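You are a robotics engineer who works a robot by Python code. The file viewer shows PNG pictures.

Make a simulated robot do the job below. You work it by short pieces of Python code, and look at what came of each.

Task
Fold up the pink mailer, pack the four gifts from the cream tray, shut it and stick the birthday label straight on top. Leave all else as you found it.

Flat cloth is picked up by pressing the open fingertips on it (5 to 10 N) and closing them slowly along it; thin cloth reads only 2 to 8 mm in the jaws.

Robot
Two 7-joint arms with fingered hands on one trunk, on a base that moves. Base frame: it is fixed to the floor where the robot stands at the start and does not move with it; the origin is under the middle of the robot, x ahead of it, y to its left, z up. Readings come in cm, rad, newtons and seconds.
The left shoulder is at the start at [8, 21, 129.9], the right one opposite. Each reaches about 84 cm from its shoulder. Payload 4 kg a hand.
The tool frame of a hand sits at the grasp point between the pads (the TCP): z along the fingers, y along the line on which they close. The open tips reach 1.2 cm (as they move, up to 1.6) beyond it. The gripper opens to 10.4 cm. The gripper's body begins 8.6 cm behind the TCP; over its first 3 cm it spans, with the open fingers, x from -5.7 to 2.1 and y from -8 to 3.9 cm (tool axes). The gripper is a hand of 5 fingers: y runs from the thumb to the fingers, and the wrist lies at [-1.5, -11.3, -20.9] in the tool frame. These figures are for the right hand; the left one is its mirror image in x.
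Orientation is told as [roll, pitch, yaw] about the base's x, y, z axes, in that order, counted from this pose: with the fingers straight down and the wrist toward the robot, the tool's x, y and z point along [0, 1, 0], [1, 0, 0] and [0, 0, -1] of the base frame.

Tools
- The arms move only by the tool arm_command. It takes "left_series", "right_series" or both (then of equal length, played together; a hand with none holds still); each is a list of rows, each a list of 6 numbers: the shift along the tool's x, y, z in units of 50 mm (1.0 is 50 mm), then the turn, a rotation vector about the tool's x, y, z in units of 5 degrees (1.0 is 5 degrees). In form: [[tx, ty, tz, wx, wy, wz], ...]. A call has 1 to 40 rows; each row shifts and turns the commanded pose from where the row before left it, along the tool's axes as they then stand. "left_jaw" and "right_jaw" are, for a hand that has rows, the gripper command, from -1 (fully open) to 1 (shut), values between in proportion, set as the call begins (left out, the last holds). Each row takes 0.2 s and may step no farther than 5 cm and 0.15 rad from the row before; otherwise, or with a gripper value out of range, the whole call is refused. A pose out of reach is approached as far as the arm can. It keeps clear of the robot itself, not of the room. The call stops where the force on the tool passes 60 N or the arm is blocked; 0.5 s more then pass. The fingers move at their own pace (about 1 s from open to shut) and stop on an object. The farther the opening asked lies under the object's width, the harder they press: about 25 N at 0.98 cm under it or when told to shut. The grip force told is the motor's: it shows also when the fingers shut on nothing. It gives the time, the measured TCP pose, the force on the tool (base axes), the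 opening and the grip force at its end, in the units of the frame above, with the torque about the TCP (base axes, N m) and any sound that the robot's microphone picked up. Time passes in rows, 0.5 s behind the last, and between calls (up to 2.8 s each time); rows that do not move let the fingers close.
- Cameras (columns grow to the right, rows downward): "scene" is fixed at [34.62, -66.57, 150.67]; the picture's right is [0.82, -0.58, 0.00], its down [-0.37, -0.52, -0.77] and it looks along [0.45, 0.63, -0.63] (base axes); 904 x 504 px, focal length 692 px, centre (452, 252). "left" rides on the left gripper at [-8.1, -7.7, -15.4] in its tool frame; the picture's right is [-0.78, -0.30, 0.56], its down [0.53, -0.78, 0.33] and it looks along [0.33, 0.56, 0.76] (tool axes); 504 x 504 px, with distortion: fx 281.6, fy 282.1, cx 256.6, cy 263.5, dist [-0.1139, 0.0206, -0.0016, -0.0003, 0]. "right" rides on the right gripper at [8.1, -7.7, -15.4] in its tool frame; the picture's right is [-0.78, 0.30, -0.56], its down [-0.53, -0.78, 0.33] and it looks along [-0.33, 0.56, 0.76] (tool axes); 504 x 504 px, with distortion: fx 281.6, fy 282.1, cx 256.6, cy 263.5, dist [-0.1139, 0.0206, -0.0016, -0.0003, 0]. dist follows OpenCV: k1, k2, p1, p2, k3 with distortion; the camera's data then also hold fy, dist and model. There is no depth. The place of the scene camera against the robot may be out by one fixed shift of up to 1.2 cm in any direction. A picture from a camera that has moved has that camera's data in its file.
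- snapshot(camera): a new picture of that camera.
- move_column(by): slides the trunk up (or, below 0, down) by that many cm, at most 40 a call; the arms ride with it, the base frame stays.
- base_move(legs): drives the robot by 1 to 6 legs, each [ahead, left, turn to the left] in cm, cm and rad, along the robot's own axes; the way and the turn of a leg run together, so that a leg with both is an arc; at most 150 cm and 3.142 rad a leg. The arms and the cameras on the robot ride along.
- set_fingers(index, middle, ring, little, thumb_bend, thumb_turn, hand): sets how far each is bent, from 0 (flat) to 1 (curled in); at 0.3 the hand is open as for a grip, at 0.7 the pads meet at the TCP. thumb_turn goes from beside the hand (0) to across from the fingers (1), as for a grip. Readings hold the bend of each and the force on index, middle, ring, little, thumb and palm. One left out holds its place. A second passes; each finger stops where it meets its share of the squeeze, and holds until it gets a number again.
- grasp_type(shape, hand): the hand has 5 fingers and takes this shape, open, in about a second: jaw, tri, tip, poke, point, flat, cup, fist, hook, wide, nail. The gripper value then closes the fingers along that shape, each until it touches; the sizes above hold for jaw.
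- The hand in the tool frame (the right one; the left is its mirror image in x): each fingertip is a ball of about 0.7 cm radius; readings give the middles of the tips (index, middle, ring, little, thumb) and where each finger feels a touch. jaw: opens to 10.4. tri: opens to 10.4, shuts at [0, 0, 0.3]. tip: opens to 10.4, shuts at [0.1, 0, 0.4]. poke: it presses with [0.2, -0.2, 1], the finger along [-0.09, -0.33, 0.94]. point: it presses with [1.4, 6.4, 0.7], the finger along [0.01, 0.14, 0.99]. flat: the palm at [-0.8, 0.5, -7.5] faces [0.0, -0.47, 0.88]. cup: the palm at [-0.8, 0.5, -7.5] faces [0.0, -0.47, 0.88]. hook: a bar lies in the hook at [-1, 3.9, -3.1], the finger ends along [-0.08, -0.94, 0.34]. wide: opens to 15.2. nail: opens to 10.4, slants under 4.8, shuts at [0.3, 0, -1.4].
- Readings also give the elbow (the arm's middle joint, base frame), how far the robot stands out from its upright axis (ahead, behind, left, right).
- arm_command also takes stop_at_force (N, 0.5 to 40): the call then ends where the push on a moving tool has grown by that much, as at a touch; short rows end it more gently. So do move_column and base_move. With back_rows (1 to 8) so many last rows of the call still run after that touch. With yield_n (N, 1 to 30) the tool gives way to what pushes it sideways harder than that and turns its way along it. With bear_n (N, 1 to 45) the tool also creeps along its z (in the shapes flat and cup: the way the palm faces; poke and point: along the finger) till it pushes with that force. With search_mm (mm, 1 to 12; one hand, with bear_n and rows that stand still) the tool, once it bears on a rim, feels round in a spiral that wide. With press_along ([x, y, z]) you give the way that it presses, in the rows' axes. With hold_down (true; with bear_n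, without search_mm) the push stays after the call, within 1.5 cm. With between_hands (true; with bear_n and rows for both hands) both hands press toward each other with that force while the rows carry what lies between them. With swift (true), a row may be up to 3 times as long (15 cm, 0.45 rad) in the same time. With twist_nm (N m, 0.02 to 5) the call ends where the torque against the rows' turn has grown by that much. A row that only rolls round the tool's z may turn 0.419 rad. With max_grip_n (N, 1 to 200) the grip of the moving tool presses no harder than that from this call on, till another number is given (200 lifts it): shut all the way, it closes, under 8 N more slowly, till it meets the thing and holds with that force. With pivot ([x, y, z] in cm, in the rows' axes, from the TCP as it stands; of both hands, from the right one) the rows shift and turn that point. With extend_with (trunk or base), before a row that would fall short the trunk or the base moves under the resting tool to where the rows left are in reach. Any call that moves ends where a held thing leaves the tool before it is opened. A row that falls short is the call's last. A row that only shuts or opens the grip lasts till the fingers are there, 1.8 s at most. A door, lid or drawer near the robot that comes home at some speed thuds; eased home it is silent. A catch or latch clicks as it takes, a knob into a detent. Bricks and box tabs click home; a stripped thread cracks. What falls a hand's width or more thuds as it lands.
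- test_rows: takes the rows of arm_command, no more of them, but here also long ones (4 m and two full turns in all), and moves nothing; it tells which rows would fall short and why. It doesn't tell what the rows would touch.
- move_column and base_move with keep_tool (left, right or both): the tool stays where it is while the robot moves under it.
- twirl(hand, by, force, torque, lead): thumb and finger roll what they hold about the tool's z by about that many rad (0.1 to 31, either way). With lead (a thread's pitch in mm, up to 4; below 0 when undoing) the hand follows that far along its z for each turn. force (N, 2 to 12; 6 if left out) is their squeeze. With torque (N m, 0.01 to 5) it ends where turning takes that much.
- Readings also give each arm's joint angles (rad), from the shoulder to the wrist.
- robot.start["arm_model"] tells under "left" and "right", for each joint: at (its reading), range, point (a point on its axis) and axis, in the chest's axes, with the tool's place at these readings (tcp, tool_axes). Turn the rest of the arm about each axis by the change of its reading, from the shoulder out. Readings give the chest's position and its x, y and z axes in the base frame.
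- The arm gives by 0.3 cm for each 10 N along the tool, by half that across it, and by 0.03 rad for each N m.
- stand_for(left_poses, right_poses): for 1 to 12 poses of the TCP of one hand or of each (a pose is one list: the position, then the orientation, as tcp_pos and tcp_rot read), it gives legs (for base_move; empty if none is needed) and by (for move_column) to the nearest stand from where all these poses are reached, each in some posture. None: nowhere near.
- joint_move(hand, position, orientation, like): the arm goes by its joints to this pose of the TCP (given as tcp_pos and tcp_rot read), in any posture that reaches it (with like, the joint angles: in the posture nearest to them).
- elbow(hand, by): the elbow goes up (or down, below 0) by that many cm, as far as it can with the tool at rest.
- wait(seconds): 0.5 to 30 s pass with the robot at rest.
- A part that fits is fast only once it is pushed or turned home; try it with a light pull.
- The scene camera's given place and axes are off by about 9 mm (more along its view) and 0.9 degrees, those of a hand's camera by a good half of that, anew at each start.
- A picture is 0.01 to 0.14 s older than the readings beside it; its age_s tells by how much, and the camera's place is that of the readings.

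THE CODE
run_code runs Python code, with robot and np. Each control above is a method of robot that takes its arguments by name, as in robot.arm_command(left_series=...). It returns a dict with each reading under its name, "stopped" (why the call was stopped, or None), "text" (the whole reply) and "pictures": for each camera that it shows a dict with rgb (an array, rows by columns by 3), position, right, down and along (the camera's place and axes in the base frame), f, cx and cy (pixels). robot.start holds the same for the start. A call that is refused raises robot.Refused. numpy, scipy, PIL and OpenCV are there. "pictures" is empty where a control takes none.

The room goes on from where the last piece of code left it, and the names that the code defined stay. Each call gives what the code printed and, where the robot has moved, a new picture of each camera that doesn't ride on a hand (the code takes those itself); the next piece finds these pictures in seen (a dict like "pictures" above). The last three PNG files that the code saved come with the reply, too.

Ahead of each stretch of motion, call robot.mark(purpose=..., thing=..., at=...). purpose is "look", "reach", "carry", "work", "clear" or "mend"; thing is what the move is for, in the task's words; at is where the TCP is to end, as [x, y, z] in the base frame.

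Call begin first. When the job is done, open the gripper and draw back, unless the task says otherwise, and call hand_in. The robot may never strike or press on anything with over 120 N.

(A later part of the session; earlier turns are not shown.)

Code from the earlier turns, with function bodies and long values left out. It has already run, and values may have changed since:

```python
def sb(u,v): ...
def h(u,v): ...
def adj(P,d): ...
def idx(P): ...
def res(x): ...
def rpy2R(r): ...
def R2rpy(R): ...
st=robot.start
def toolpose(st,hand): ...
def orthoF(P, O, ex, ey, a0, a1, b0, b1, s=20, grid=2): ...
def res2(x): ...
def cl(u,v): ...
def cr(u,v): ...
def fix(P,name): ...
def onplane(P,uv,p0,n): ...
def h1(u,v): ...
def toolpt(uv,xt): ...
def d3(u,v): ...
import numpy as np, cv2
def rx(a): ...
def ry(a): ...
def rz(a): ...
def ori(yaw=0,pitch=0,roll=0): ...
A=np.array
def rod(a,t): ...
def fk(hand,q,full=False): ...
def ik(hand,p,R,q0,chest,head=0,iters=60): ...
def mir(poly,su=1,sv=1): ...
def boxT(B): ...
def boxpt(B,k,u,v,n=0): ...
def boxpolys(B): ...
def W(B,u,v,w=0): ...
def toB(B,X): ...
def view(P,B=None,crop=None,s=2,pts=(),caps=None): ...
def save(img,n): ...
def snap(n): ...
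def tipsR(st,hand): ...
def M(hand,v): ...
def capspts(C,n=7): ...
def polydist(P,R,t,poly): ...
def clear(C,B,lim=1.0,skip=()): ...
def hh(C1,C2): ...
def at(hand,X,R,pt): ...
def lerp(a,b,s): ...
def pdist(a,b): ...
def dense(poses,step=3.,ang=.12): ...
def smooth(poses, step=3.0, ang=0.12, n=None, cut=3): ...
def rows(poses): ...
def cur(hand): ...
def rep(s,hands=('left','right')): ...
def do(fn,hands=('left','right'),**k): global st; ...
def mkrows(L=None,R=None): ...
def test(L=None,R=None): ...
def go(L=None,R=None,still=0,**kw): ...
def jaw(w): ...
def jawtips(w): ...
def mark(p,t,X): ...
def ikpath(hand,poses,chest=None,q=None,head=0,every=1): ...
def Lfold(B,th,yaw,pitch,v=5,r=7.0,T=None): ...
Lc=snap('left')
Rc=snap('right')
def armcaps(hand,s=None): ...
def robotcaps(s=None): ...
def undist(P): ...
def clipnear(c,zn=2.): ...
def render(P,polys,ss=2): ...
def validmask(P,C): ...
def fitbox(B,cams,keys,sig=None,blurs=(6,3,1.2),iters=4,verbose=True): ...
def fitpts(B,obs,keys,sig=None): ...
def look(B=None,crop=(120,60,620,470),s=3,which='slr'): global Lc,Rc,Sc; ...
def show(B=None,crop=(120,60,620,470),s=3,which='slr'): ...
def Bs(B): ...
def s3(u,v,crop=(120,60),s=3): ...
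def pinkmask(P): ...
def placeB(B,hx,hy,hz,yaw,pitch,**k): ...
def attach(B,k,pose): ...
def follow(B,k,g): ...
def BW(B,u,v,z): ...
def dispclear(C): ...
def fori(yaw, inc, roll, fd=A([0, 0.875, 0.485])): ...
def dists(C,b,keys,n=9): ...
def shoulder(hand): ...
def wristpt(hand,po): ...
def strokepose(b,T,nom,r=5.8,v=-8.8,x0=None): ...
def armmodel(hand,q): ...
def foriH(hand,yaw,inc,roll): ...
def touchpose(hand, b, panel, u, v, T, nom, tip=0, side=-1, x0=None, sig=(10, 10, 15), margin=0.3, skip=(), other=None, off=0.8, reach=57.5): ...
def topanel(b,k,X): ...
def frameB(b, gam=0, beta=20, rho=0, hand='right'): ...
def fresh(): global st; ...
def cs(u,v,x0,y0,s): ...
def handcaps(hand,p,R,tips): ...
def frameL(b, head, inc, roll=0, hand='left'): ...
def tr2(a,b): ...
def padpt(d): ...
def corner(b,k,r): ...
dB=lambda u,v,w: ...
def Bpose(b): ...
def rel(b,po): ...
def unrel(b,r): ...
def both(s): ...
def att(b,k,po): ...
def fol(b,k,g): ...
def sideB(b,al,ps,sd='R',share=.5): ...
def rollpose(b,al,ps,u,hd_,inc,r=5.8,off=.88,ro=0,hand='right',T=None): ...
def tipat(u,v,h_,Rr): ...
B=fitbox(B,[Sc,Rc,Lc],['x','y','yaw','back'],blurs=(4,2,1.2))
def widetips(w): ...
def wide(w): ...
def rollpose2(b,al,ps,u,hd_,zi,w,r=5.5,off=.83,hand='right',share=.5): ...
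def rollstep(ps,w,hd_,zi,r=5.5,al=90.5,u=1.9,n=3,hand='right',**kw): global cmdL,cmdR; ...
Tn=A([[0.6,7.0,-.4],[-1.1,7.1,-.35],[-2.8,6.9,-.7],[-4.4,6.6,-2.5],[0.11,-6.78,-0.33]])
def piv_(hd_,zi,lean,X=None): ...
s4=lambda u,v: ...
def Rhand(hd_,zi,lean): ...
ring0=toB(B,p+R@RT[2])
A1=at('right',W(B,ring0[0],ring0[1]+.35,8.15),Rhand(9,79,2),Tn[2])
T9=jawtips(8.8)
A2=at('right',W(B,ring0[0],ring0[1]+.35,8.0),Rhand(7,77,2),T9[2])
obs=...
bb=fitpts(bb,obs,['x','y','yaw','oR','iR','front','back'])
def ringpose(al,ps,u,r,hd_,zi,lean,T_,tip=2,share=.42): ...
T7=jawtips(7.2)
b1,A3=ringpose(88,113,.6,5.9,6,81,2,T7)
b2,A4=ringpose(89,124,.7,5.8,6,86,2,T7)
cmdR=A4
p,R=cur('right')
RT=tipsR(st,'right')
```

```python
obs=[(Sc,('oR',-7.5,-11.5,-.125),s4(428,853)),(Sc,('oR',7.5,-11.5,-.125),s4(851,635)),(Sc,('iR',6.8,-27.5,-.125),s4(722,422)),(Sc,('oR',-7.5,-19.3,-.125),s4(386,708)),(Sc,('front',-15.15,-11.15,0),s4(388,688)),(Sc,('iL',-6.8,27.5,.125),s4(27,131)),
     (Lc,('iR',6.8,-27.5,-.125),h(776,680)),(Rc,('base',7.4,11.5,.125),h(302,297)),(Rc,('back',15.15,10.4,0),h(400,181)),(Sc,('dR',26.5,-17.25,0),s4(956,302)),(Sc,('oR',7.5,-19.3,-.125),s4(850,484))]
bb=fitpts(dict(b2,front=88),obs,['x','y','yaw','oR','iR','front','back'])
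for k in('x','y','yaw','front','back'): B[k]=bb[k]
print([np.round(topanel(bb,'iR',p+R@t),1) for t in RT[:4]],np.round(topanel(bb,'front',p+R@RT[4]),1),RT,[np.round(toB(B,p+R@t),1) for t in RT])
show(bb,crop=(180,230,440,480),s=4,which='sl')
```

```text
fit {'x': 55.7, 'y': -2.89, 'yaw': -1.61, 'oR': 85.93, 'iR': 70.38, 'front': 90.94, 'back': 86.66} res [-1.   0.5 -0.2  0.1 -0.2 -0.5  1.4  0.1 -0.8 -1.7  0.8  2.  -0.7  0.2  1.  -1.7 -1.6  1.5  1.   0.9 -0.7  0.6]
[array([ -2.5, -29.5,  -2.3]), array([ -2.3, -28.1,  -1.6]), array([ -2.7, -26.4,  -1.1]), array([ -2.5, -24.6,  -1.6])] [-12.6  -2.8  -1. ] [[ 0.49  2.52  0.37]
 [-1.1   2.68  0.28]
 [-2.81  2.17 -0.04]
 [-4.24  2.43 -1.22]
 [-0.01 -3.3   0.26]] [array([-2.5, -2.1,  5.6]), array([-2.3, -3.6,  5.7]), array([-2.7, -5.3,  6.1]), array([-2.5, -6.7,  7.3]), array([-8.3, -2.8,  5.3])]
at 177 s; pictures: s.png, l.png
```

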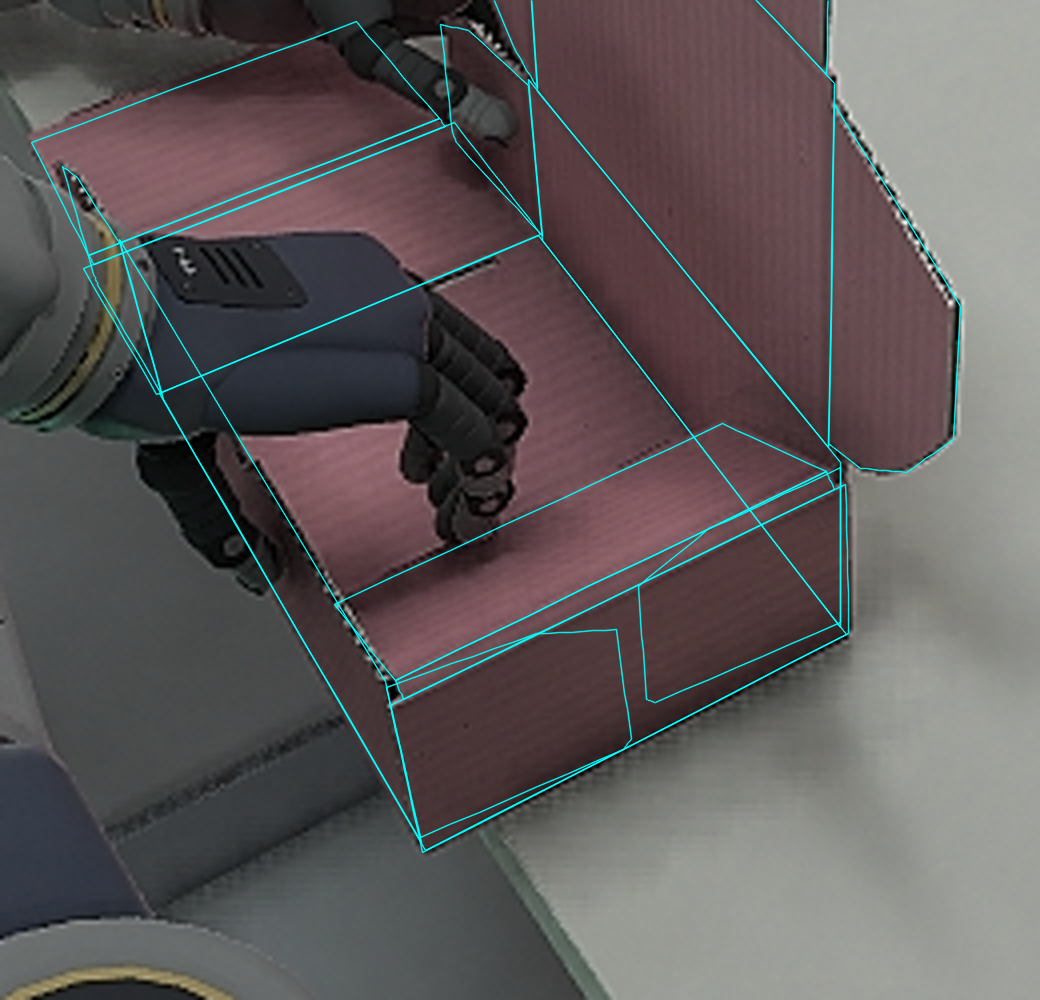

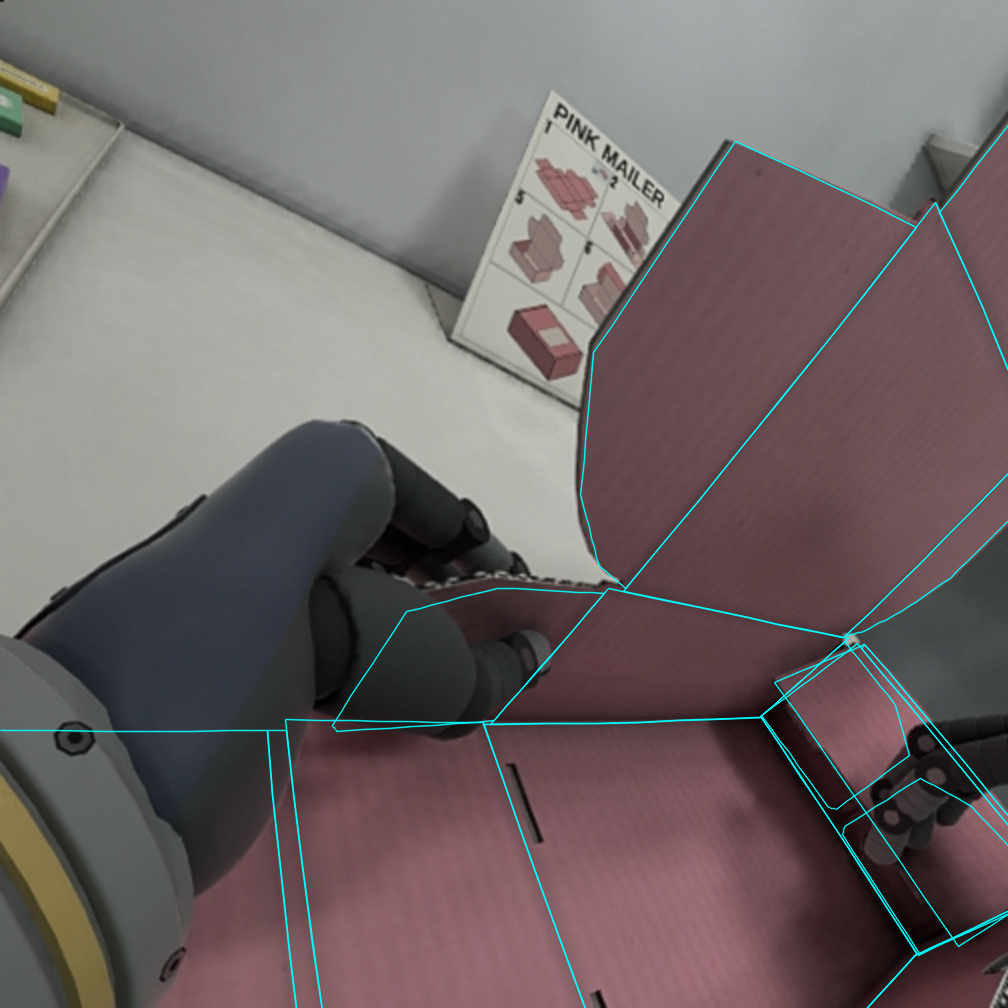

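```python
import inspect
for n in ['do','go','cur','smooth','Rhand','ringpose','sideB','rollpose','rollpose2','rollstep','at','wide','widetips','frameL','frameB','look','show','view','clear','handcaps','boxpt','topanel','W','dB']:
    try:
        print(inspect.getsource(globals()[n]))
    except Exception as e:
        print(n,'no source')
look(bb,crop=(180,200,480,490),s=4)
```

```text
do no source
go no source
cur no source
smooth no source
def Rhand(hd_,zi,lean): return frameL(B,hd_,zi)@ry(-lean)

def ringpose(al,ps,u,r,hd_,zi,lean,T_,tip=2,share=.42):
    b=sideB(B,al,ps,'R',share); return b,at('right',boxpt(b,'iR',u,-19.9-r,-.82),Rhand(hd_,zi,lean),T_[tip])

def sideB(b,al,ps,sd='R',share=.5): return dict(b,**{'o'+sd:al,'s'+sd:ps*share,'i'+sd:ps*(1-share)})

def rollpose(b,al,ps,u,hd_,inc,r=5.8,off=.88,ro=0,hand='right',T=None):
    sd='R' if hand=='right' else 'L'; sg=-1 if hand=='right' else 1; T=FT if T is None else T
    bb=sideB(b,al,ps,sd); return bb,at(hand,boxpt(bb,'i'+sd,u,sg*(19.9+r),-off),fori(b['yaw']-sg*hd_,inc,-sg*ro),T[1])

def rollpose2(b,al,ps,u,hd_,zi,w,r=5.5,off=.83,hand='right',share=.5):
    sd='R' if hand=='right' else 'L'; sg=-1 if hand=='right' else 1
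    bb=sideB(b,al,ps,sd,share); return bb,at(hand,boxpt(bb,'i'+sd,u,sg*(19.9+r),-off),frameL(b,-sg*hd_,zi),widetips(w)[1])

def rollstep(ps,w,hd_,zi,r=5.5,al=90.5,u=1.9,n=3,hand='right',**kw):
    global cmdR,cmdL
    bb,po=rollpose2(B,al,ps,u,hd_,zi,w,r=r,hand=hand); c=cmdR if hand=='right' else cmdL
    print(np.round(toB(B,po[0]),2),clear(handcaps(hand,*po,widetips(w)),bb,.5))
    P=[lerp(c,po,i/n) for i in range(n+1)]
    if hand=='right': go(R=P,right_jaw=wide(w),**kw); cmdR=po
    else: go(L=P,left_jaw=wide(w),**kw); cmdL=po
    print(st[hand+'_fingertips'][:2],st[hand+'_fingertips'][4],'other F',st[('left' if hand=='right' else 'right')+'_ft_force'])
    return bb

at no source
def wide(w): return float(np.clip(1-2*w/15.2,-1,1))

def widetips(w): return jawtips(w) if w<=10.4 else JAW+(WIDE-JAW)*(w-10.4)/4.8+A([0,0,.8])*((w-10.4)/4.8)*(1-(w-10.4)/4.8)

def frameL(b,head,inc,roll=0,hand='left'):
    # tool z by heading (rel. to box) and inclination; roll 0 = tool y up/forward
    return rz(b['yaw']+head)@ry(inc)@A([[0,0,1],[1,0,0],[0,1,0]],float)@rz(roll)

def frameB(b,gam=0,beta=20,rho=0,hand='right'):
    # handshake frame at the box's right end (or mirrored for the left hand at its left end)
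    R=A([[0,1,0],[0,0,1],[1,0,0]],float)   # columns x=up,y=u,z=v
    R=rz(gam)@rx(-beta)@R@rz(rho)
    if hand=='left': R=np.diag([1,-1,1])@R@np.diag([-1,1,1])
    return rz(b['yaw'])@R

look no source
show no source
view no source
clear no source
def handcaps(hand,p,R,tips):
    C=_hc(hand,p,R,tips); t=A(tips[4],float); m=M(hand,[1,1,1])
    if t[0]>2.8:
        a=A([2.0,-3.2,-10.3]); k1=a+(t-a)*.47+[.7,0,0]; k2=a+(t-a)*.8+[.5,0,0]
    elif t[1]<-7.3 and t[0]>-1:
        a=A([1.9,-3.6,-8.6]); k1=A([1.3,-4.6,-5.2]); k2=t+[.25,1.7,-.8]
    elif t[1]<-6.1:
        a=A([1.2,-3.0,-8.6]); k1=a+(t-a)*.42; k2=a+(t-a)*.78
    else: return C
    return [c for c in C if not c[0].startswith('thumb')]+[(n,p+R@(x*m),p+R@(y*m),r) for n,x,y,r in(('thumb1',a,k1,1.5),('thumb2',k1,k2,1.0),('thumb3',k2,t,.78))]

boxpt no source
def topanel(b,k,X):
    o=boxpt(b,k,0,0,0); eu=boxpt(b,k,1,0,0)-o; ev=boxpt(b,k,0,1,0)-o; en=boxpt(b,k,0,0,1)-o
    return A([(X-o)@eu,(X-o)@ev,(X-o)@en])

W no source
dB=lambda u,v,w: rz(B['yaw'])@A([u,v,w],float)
at 177 s; pictures: s.png, l.png, r.png
```

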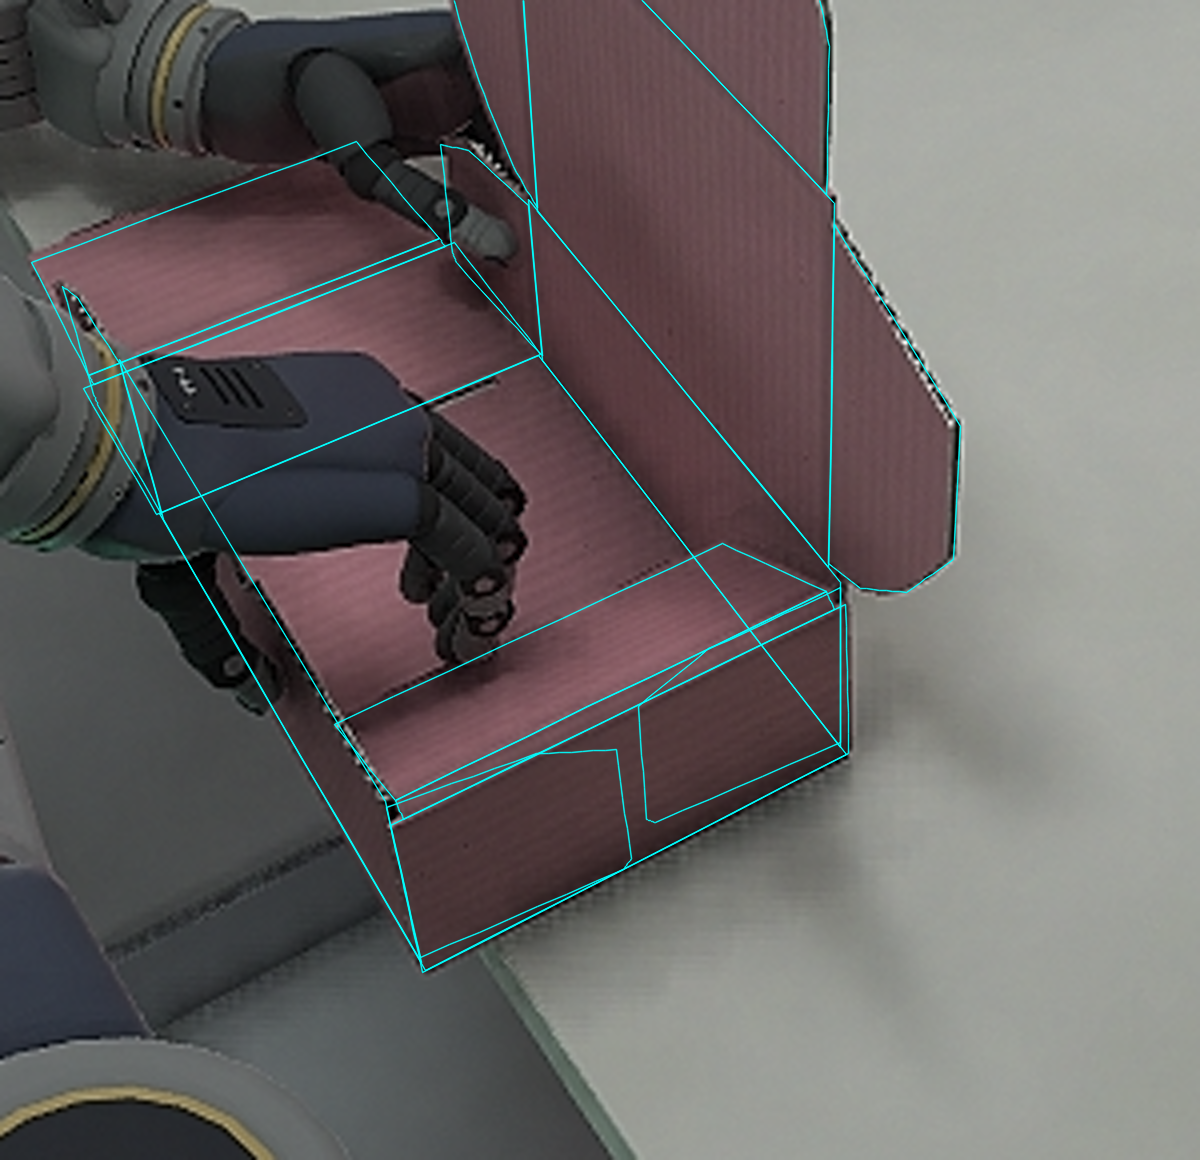

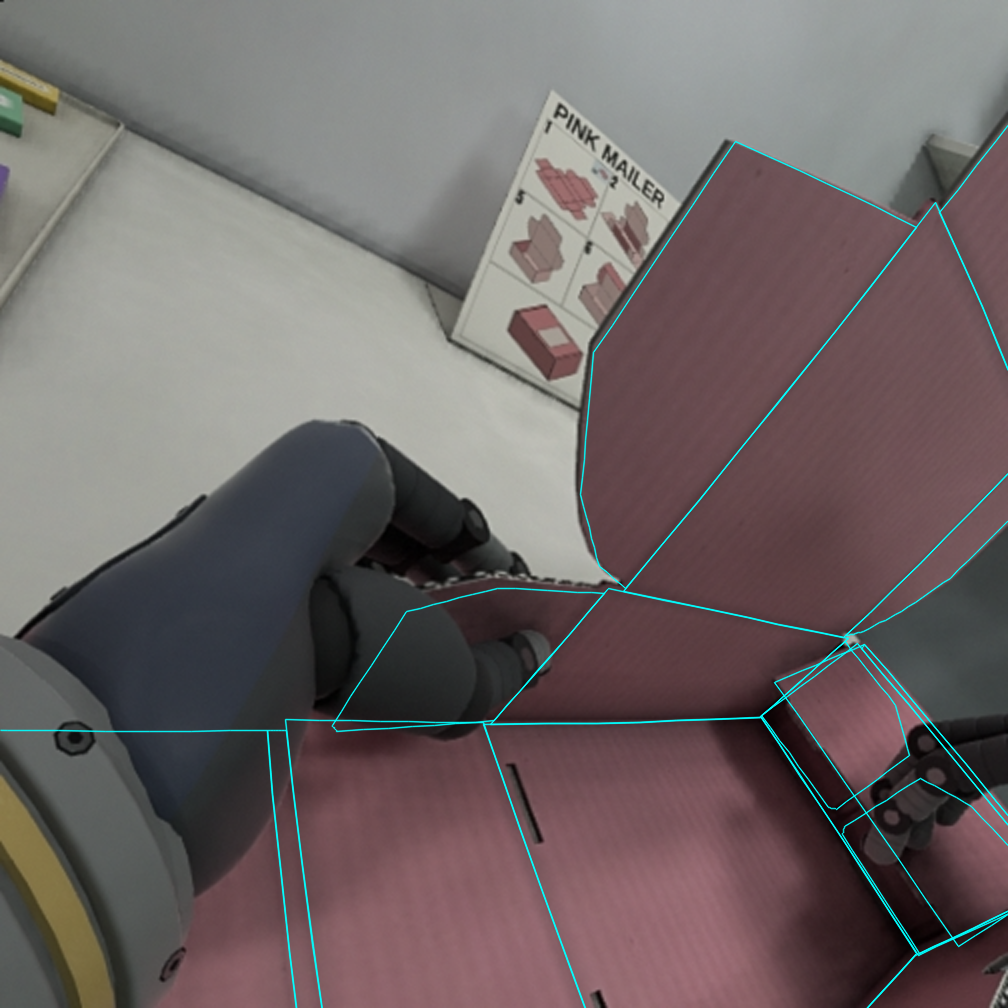

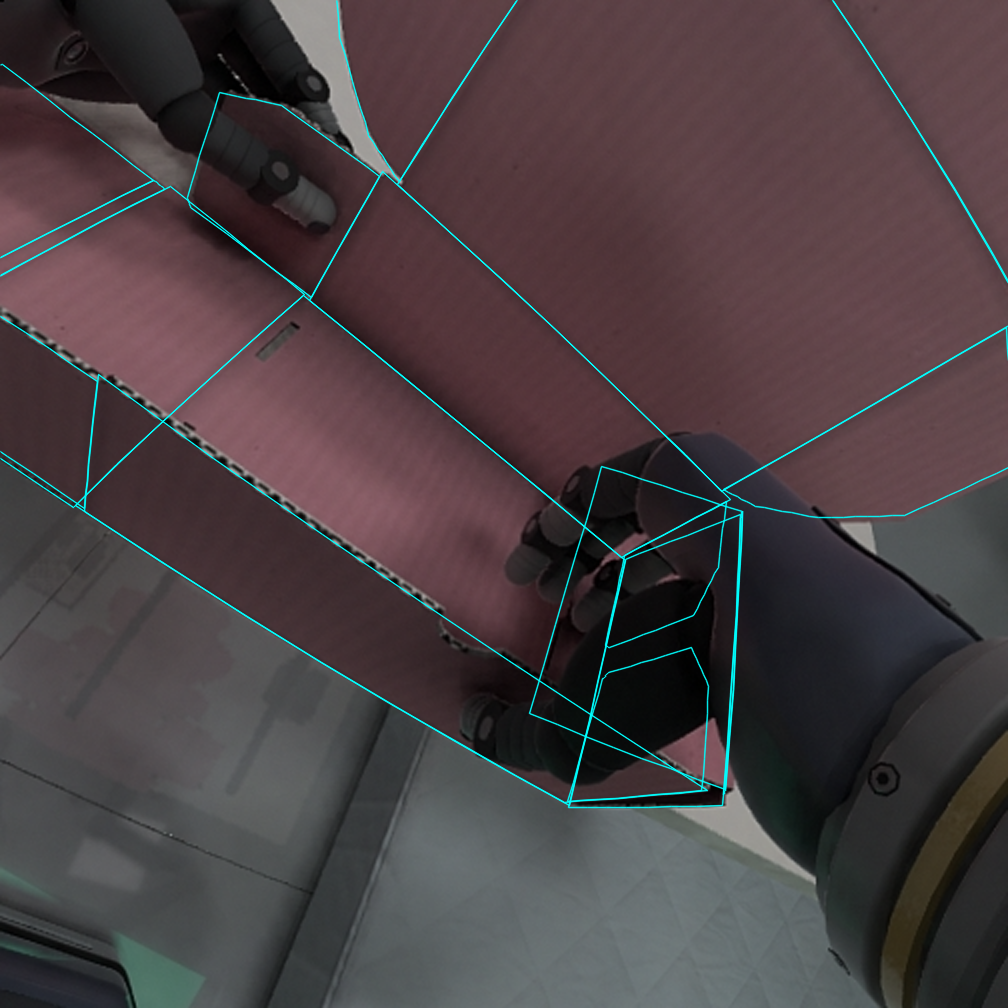

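```python
for j in robot.start['arm_model']['right']['joints'] if 'joints' in robot.start['arm_model']['right'] else robot.start['arm_model']['right'].items(): print(j)
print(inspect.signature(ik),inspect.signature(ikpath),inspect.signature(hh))
R0=ori(0,0,0); print(R0)
print(cmdR[0], cur('right')[0])
from scipy.spatial.transform import Rotation as Rot
print(np.degrees(Rot.from_matrix(cmdR[1]@R0.T).as_euler('xyz')))
RT=A(st['right_fingertips'])
def Rr(head,lean,pitch,b=None):
    b=B if b is None else b
    return rz(b['yaw'])@rx(-lean)@rz(head)@ry(pitch)@R0
def rp(al,ps,r,head,lean,pitch,T,ut=-8.3,share=.45,off=.82):
    b=sideB(B,al,ps,'R',share); R=Rr(head,lean,pitch)
    en=boxpt(b,'iR',0,0,1)-boxpt(b,'iR',0,0,0)
    k=int(np.argmax([(R@t)@en for t in T[:4]]))
    p=boxpt(b,'iR',0,-19.9-r,-off)-R@T[k]
    du=ut-toB(B,p+R@T[4])[0]; p=p+dB(du,0,0)
    return b,(p,R),k
for a in [(86,122,6.3,2,2,-4.5),(86,135,6,8,5,-2),(86,150,5.5,16,9,0),(87,165,5,26,13,2),(88,178,4.5,36,15,3)]:
    b,po,k=rp(*a,RT)
    print(a,k,np.round([toB(B,po[0]+po[1]@t) for t in RT],1).tolist())
    print('   ',np.round([topanel(b,'iR',po[0]+po[1]@t)[1:]+[19.9,0] for t in RT[:4]],1).tolist(),clear(handcaps('right',*po,RT),b,.4))
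    print('   ',test(R=dense([cmdR,po])))
```

```text
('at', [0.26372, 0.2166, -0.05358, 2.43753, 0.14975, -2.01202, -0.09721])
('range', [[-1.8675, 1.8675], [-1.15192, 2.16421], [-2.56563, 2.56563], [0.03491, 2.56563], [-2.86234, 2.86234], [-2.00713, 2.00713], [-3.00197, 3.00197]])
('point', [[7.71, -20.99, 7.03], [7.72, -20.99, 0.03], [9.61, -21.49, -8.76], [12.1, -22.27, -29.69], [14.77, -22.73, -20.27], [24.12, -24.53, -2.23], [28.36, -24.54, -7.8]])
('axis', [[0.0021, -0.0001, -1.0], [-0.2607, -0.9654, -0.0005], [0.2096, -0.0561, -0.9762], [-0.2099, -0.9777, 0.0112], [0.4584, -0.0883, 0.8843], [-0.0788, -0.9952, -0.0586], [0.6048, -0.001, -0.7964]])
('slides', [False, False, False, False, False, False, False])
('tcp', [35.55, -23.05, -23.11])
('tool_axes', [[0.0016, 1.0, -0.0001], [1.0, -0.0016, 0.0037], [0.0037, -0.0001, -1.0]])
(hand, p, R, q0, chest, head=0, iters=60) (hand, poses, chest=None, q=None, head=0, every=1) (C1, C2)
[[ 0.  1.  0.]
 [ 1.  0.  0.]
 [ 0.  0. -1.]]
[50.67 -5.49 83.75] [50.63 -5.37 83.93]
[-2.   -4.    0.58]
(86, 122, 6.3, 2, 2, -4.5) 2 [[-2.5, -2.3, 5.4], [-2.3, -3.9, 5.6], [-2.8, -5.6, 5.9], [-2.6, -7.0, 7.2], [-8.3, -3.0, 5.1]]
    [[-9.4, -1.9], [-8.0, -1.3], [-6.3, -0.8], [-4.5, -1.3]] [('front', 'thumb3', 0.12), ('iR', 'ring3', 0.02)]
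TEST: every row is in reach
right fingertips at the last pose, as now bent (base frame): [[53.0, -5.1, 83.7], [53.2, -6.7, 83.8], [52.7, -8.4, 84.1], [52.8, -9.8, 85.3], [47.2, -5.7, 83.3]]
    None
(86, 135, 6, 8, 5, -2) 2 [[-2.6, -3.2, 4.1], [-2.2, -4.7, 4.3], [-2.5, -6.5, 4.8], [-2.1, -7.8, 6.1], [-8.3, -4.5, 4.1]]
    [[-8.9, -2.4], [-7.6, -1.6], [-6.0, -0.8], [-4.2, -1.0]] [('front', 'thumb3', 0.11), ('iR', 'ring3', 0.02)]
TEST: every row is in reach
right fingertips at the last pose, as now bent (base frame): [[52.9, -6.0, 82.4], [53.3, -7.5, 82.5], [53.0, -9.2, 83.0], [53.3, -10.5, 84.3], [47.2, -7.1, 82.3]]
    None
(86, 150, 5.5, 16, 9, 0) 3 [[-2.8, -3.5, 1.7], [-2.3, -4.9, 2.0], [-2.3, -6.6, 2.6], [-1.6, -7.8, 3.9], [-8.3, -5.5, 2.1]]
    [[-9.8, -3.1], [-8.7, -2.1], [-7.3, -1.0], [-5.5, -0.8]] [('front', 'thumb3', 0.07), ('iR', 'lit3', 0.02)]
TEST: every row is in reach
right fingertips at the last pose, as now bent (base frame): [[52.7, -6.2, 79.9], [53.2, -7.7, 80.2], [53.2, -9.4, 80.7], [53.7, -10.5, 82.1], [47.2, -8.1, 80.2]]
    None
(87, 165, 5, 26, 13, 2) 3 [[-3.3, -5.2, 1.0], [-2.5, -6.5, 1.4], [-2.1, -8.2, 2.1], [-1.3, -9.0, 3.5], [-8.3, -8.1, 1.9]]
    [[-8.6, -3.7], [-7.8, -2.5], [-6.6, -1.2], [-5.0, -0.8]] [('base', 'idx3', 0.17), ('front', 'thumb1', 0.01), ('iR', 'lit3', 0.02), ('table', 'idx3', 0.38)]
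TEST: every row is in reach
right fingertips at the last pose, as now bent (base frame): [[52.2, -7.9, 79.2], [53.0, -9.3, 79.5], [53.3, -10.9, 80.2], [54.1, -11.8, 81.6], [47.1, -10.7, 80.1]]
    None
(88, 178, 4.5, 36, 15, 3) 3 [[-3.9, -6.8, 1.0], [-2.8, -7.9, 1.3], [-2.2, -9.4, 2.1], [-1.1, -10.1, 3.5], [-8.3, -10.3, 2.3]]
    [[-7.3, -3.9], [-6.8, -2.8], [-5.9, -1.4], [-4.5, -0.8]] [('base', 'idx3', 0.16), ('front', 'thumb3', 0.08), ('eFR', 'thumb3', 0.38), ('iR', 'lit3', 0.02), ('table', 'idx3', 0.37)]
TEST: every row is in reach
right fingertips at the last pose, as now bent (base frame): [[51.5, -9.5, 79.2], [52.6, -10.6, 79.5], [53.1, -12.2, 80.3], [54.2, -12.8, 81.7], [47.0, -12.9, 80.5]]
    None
at 177 s; pictures: scene
```

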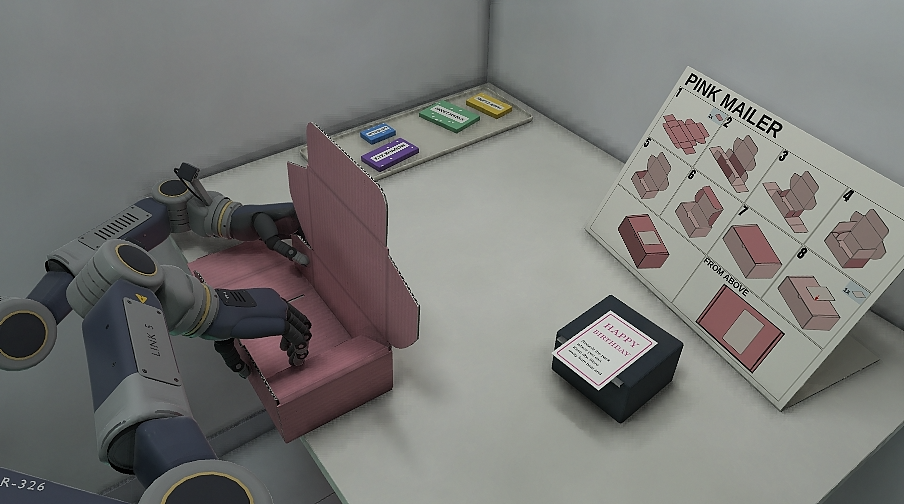

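```python
KK=[(86,122,6.3,2,2,-4.5),(86,135,5.8,8,3,0),(86,150,4.8,16,4,5),(87,165,4.2,26,6,9),(88,178,3.9,36,8,12)]
for a in KK:
    b,po,k=rp(*a,RT)
    print(a,k,np.round([toB(B,po[0]+po[1]@t) for t in RT],1).tolist())
    print('   ',np.round([topanel(b,'iR',po[0]+po[1]@t)[1:]+[19.9,0] for t in RT[:4]],1).tolist(),clear(handcaps('right',*po,RT),b,.5))
P=smooth([cmdR]+[rp(*a,RT)[1] for a in KK[1:]],step=1.0,ang=.06)
print(len(P)); r=ikpath('right',P,every=4); print(r if r is None else r)
```

```text
(86, 122, 6.3, 2, 2, -4.5) 2 [[-2.5, -2.3, 5.4], [-2.3, -3.9, 5.6], [-2.8, -5.6, 5.9], [-2.6, -7.0, 7.2], [-8.3, -3.0, 5.1]]
    [[-9.4, -1.9], [-8.0, -1.3], [-6.3, -0.8], [-4.5, -1.3]] [('front', 'thumb3', 0.12), ('iR', 'ring3', 0.02)]
(86, 135, 5.8, 8, 3, 0) 2 [[-2.6, -3.3, 4.3], [-2.2, -4.9, 4.5], [-2.5, -6.6, 4.9], [-2.0, -7.9, 6.2], [-8.3, -4.6, 4.5]]
    [[-8.7, -2.5], [-7.4, -1.7], [-5.8, -0.8], [-4.0, -0.9]] [('front', 'thumb3', 0.11), ('iR', 'ring3', 0.02)]
(86, 150, 4.8, 16, 4, 5) 3 [[-2.9, -3.7, 2.6], [-2.3, -5.2, 2.8], [-2.3, -7.0, 3.3], [-1.5, -8.1, 4.5], [-8.3, -5.8, 3.4]]
    [[-8.8, -3.4], [-7.9, -2.3], [-6.5, -1.1], [-4.8, -0.8]] [('front', 'thumb3', 0.1), ('iR', 'lit3', 0.02)]
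(87, 165, 4.2, 26, 6, 9) 3 [[-3.4, -5.3, 2.2], [-2.5, -6.6, 2.4], [-2.2, -8.3, 3.0], [-1.2, -9.3, 4.2], [-8.3, -8.1, 3.6]]
    [[-7.3, -4.0], [-6.7, -2.8], [-5.7, -1.4], [-4.2, -0.8]] [('front', 'thumb3', 0.1), ('iR', 'lit3', 0.02)]
(88, 178, 3.9, 36, 8, 12) 3 [[-4.0, -6.7, 2.0], [-2.9, -7.8, 2.2], [-2.3, -9.4, 2.9], [-1.0, -10.1, 4.1], [-8.3, -10.2, 3.8]]
    [[-6.2, -4.1], [-5.9, -3.0], [-5.2, -1.4], [-3.9, -0.8]] [('front', 'thumb3', 0.1), ('iR', 'lit3', 0.02)]
15
0 e 0.0 q [ 0.49  1.27 -1.65  1.88  0.56 -1.5   1.4 ] elb [ 35. -36. 103.] wr [ 38.  -6. 104.]
4 e 0.0 q [ 0.58  1.26 -1.62  1.84  0.69 -1.39  1.13] elb [ 33. -38. 102.] wr [ 40.  -9. 104.]
8 e 0.0 q [ 0.62  1.27 -1.61  1.77  0.86 -1.32  0.84] elb [ 33. -39. 103.] wr [ 43. -11. 104.]
12 e 0.03 q [ 0.64  1.32 -1.61  1.72  1.03 -1.3   0.55] elb [ 32. -40. 104.] wr [ 45. -13. 104.]
14 e 0.0 q [ 0.64  1.33 -1.61  1.71  1.07 -1.3   0.48] elb [ 32. -40. 104.] wr [ 45. -13. 105.]
[ 0.64  1.33 -1.61  1.71  1.07 -1.3   0.48]
at 177 s; pictures: none, as the robot has not moved
```

```python
ps_=[rp(*a,RT) for a in KK[1:3]]
P=smooth([cmdR]+[p[1] for p in ps_],step=1.0,ang=.06)
mark('work','pink mailer right inner wall',P[-1][0])
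go(R=P,stop_at_force=9)
cmdR=P[-1] if not st['stopped'] else cur('right')
bb=ps_[-1][0]
print(st['right_fingertips'],st['right_touch'],st['right_finger forces'],st['left_ft_force'])
print(np.round([toB(B,t) for t in tipsR(st,'right')],1) if False else '')
look(bb,crop=(180,200,480,490),s=4)
```

```text
t 178.7 stopped: stopped in row 5 (right hand): the held thing left the tool; the commanded pose is now the measured one
  right p [50.48, -6.7, 82.8] rpy [-2.5 -0.1  6.6] F [-0.3, 0.3, -0.5] w 6.71 ff [0.0, 0.0, 1.0, 0.1, 0.1, 0.0] elb [33.18, -38.32, 102.74] q [ 0.56  1.28 -1.65  1.88  0.64 -1.4   1.24]
  > left_touch: [[-0.71, 0.12, 0.26], [1.13, -0.16, 0.21], [2.7, -0.52, -0.08], -, [0.05, -0.41, 0.29]]
  > right_touch: [-, -, [-3.03, 4.68, 0.83], -, -]
  > right joints allow a turn about the tool's z of: [2.094, -3.665]
  > stopped in row 5 (right hand): the held thing left the tool; the commanded pose is now the measured one
  err right [0.03 0.89 1.36] 9.8
[[0.61, 3.99, 0.39], [-1.14, 4.1, 0.4], [-2.74, 4.44, 0.03], [-4.32, 4.44, -1.33], [-0.08, -4.2, 0.28]] [None, None, [-3.03, 4.68, 0.83], None, None] [0.0, 0.0, 1.0, 0.1, 0.1, 0.0] [1.2, 0.3, 2.6]
at 179 s; pictures: scene, s.png, l.png, r.png
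```

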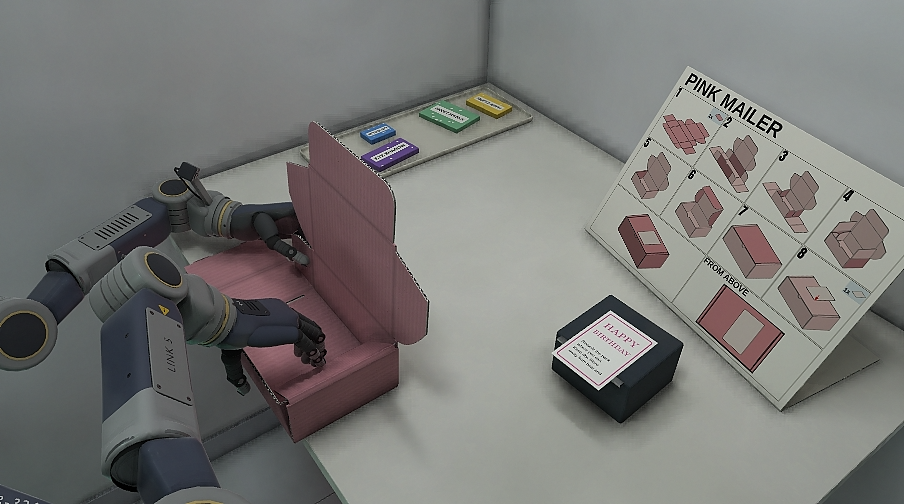

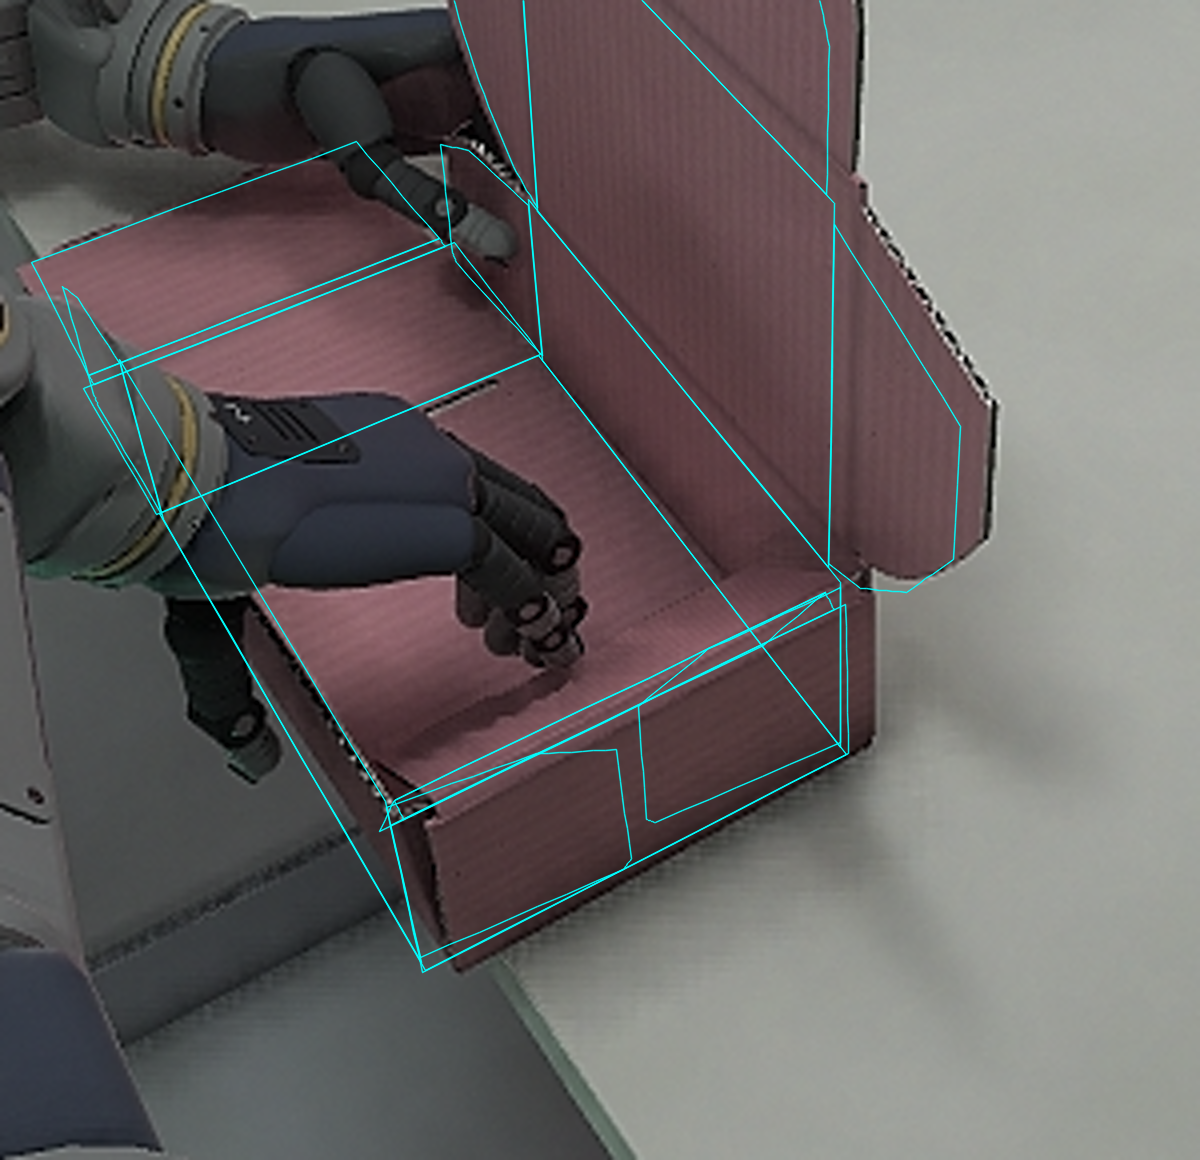

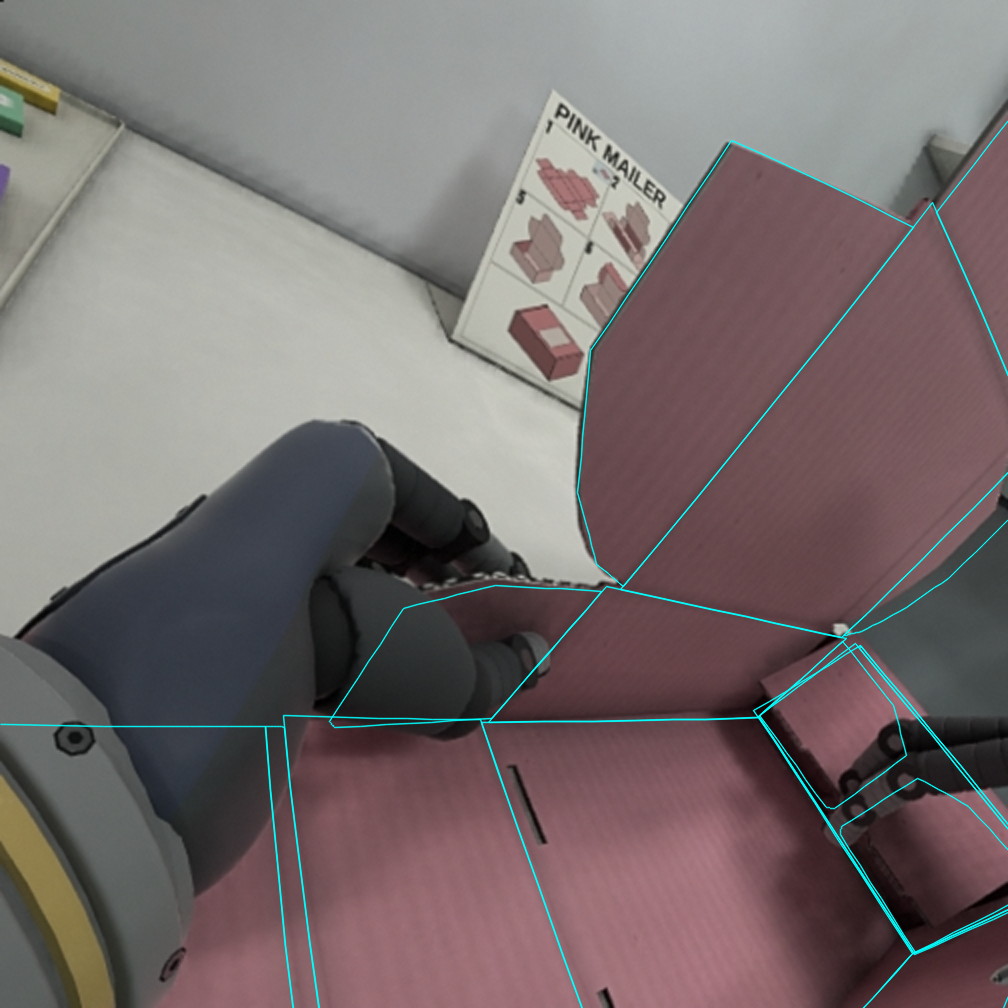

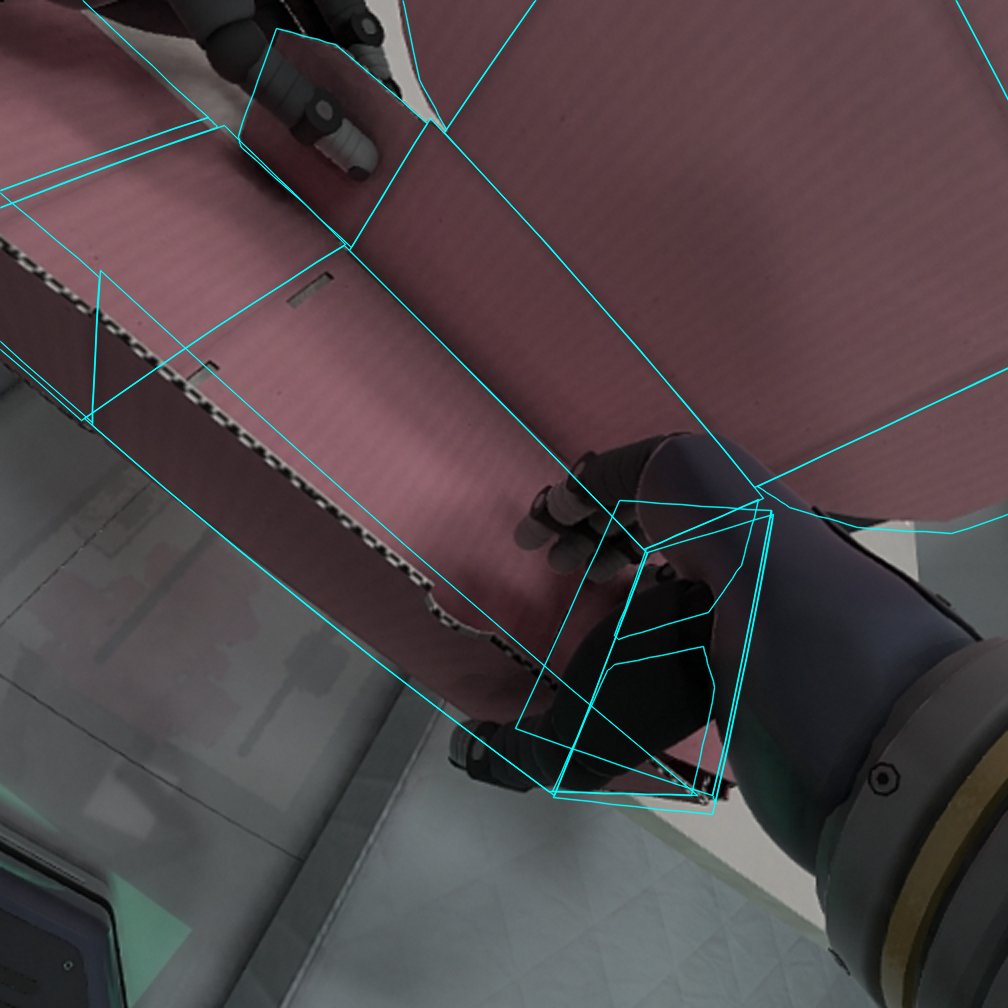

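```python
cmdL=cur('left'); cmdR=cur('right')
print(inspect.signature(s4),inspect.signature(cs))
cams={n:snap(n) for n in ('scene','left','right')}
print(type(cams['scene']))
b0=dict(bb,x=56.4,y=-3.3,yaw=1.5,front=80,oR=86,sR=55,iR=77)
try:
    b1=fitbox(b0,list(cams.values()),['x','y','yaw','front','back','oR','sR','iR'],blurs=(4,2,1.2))
except Exception as e:
    print('ERR',e); b1=fitbox(b0,cams,['x','y','yaw','front','back','oR','sR','iR'],blurs=(4,2,1.2))
print(b1)
look(b1,crop=(180,200,480,490),s=4)
```

```text
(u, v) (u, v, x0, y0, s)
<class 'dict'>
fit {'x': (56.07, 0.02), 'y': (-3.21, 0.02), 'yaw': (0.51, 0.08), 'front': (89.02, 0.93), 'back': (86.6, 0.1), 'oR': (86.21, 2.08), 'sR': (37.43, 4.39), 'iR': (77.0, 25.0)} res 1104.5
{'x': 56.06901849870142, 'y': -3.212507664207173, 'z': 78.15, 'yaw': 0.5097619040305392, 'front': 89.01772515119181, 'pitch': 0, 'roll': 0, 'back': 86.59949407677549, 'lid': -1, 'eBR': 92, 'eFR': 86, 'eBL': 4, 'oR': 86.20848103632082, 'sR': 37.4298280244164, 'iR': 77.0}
at 179 s; pictures: s.png, l.png, r.png
```

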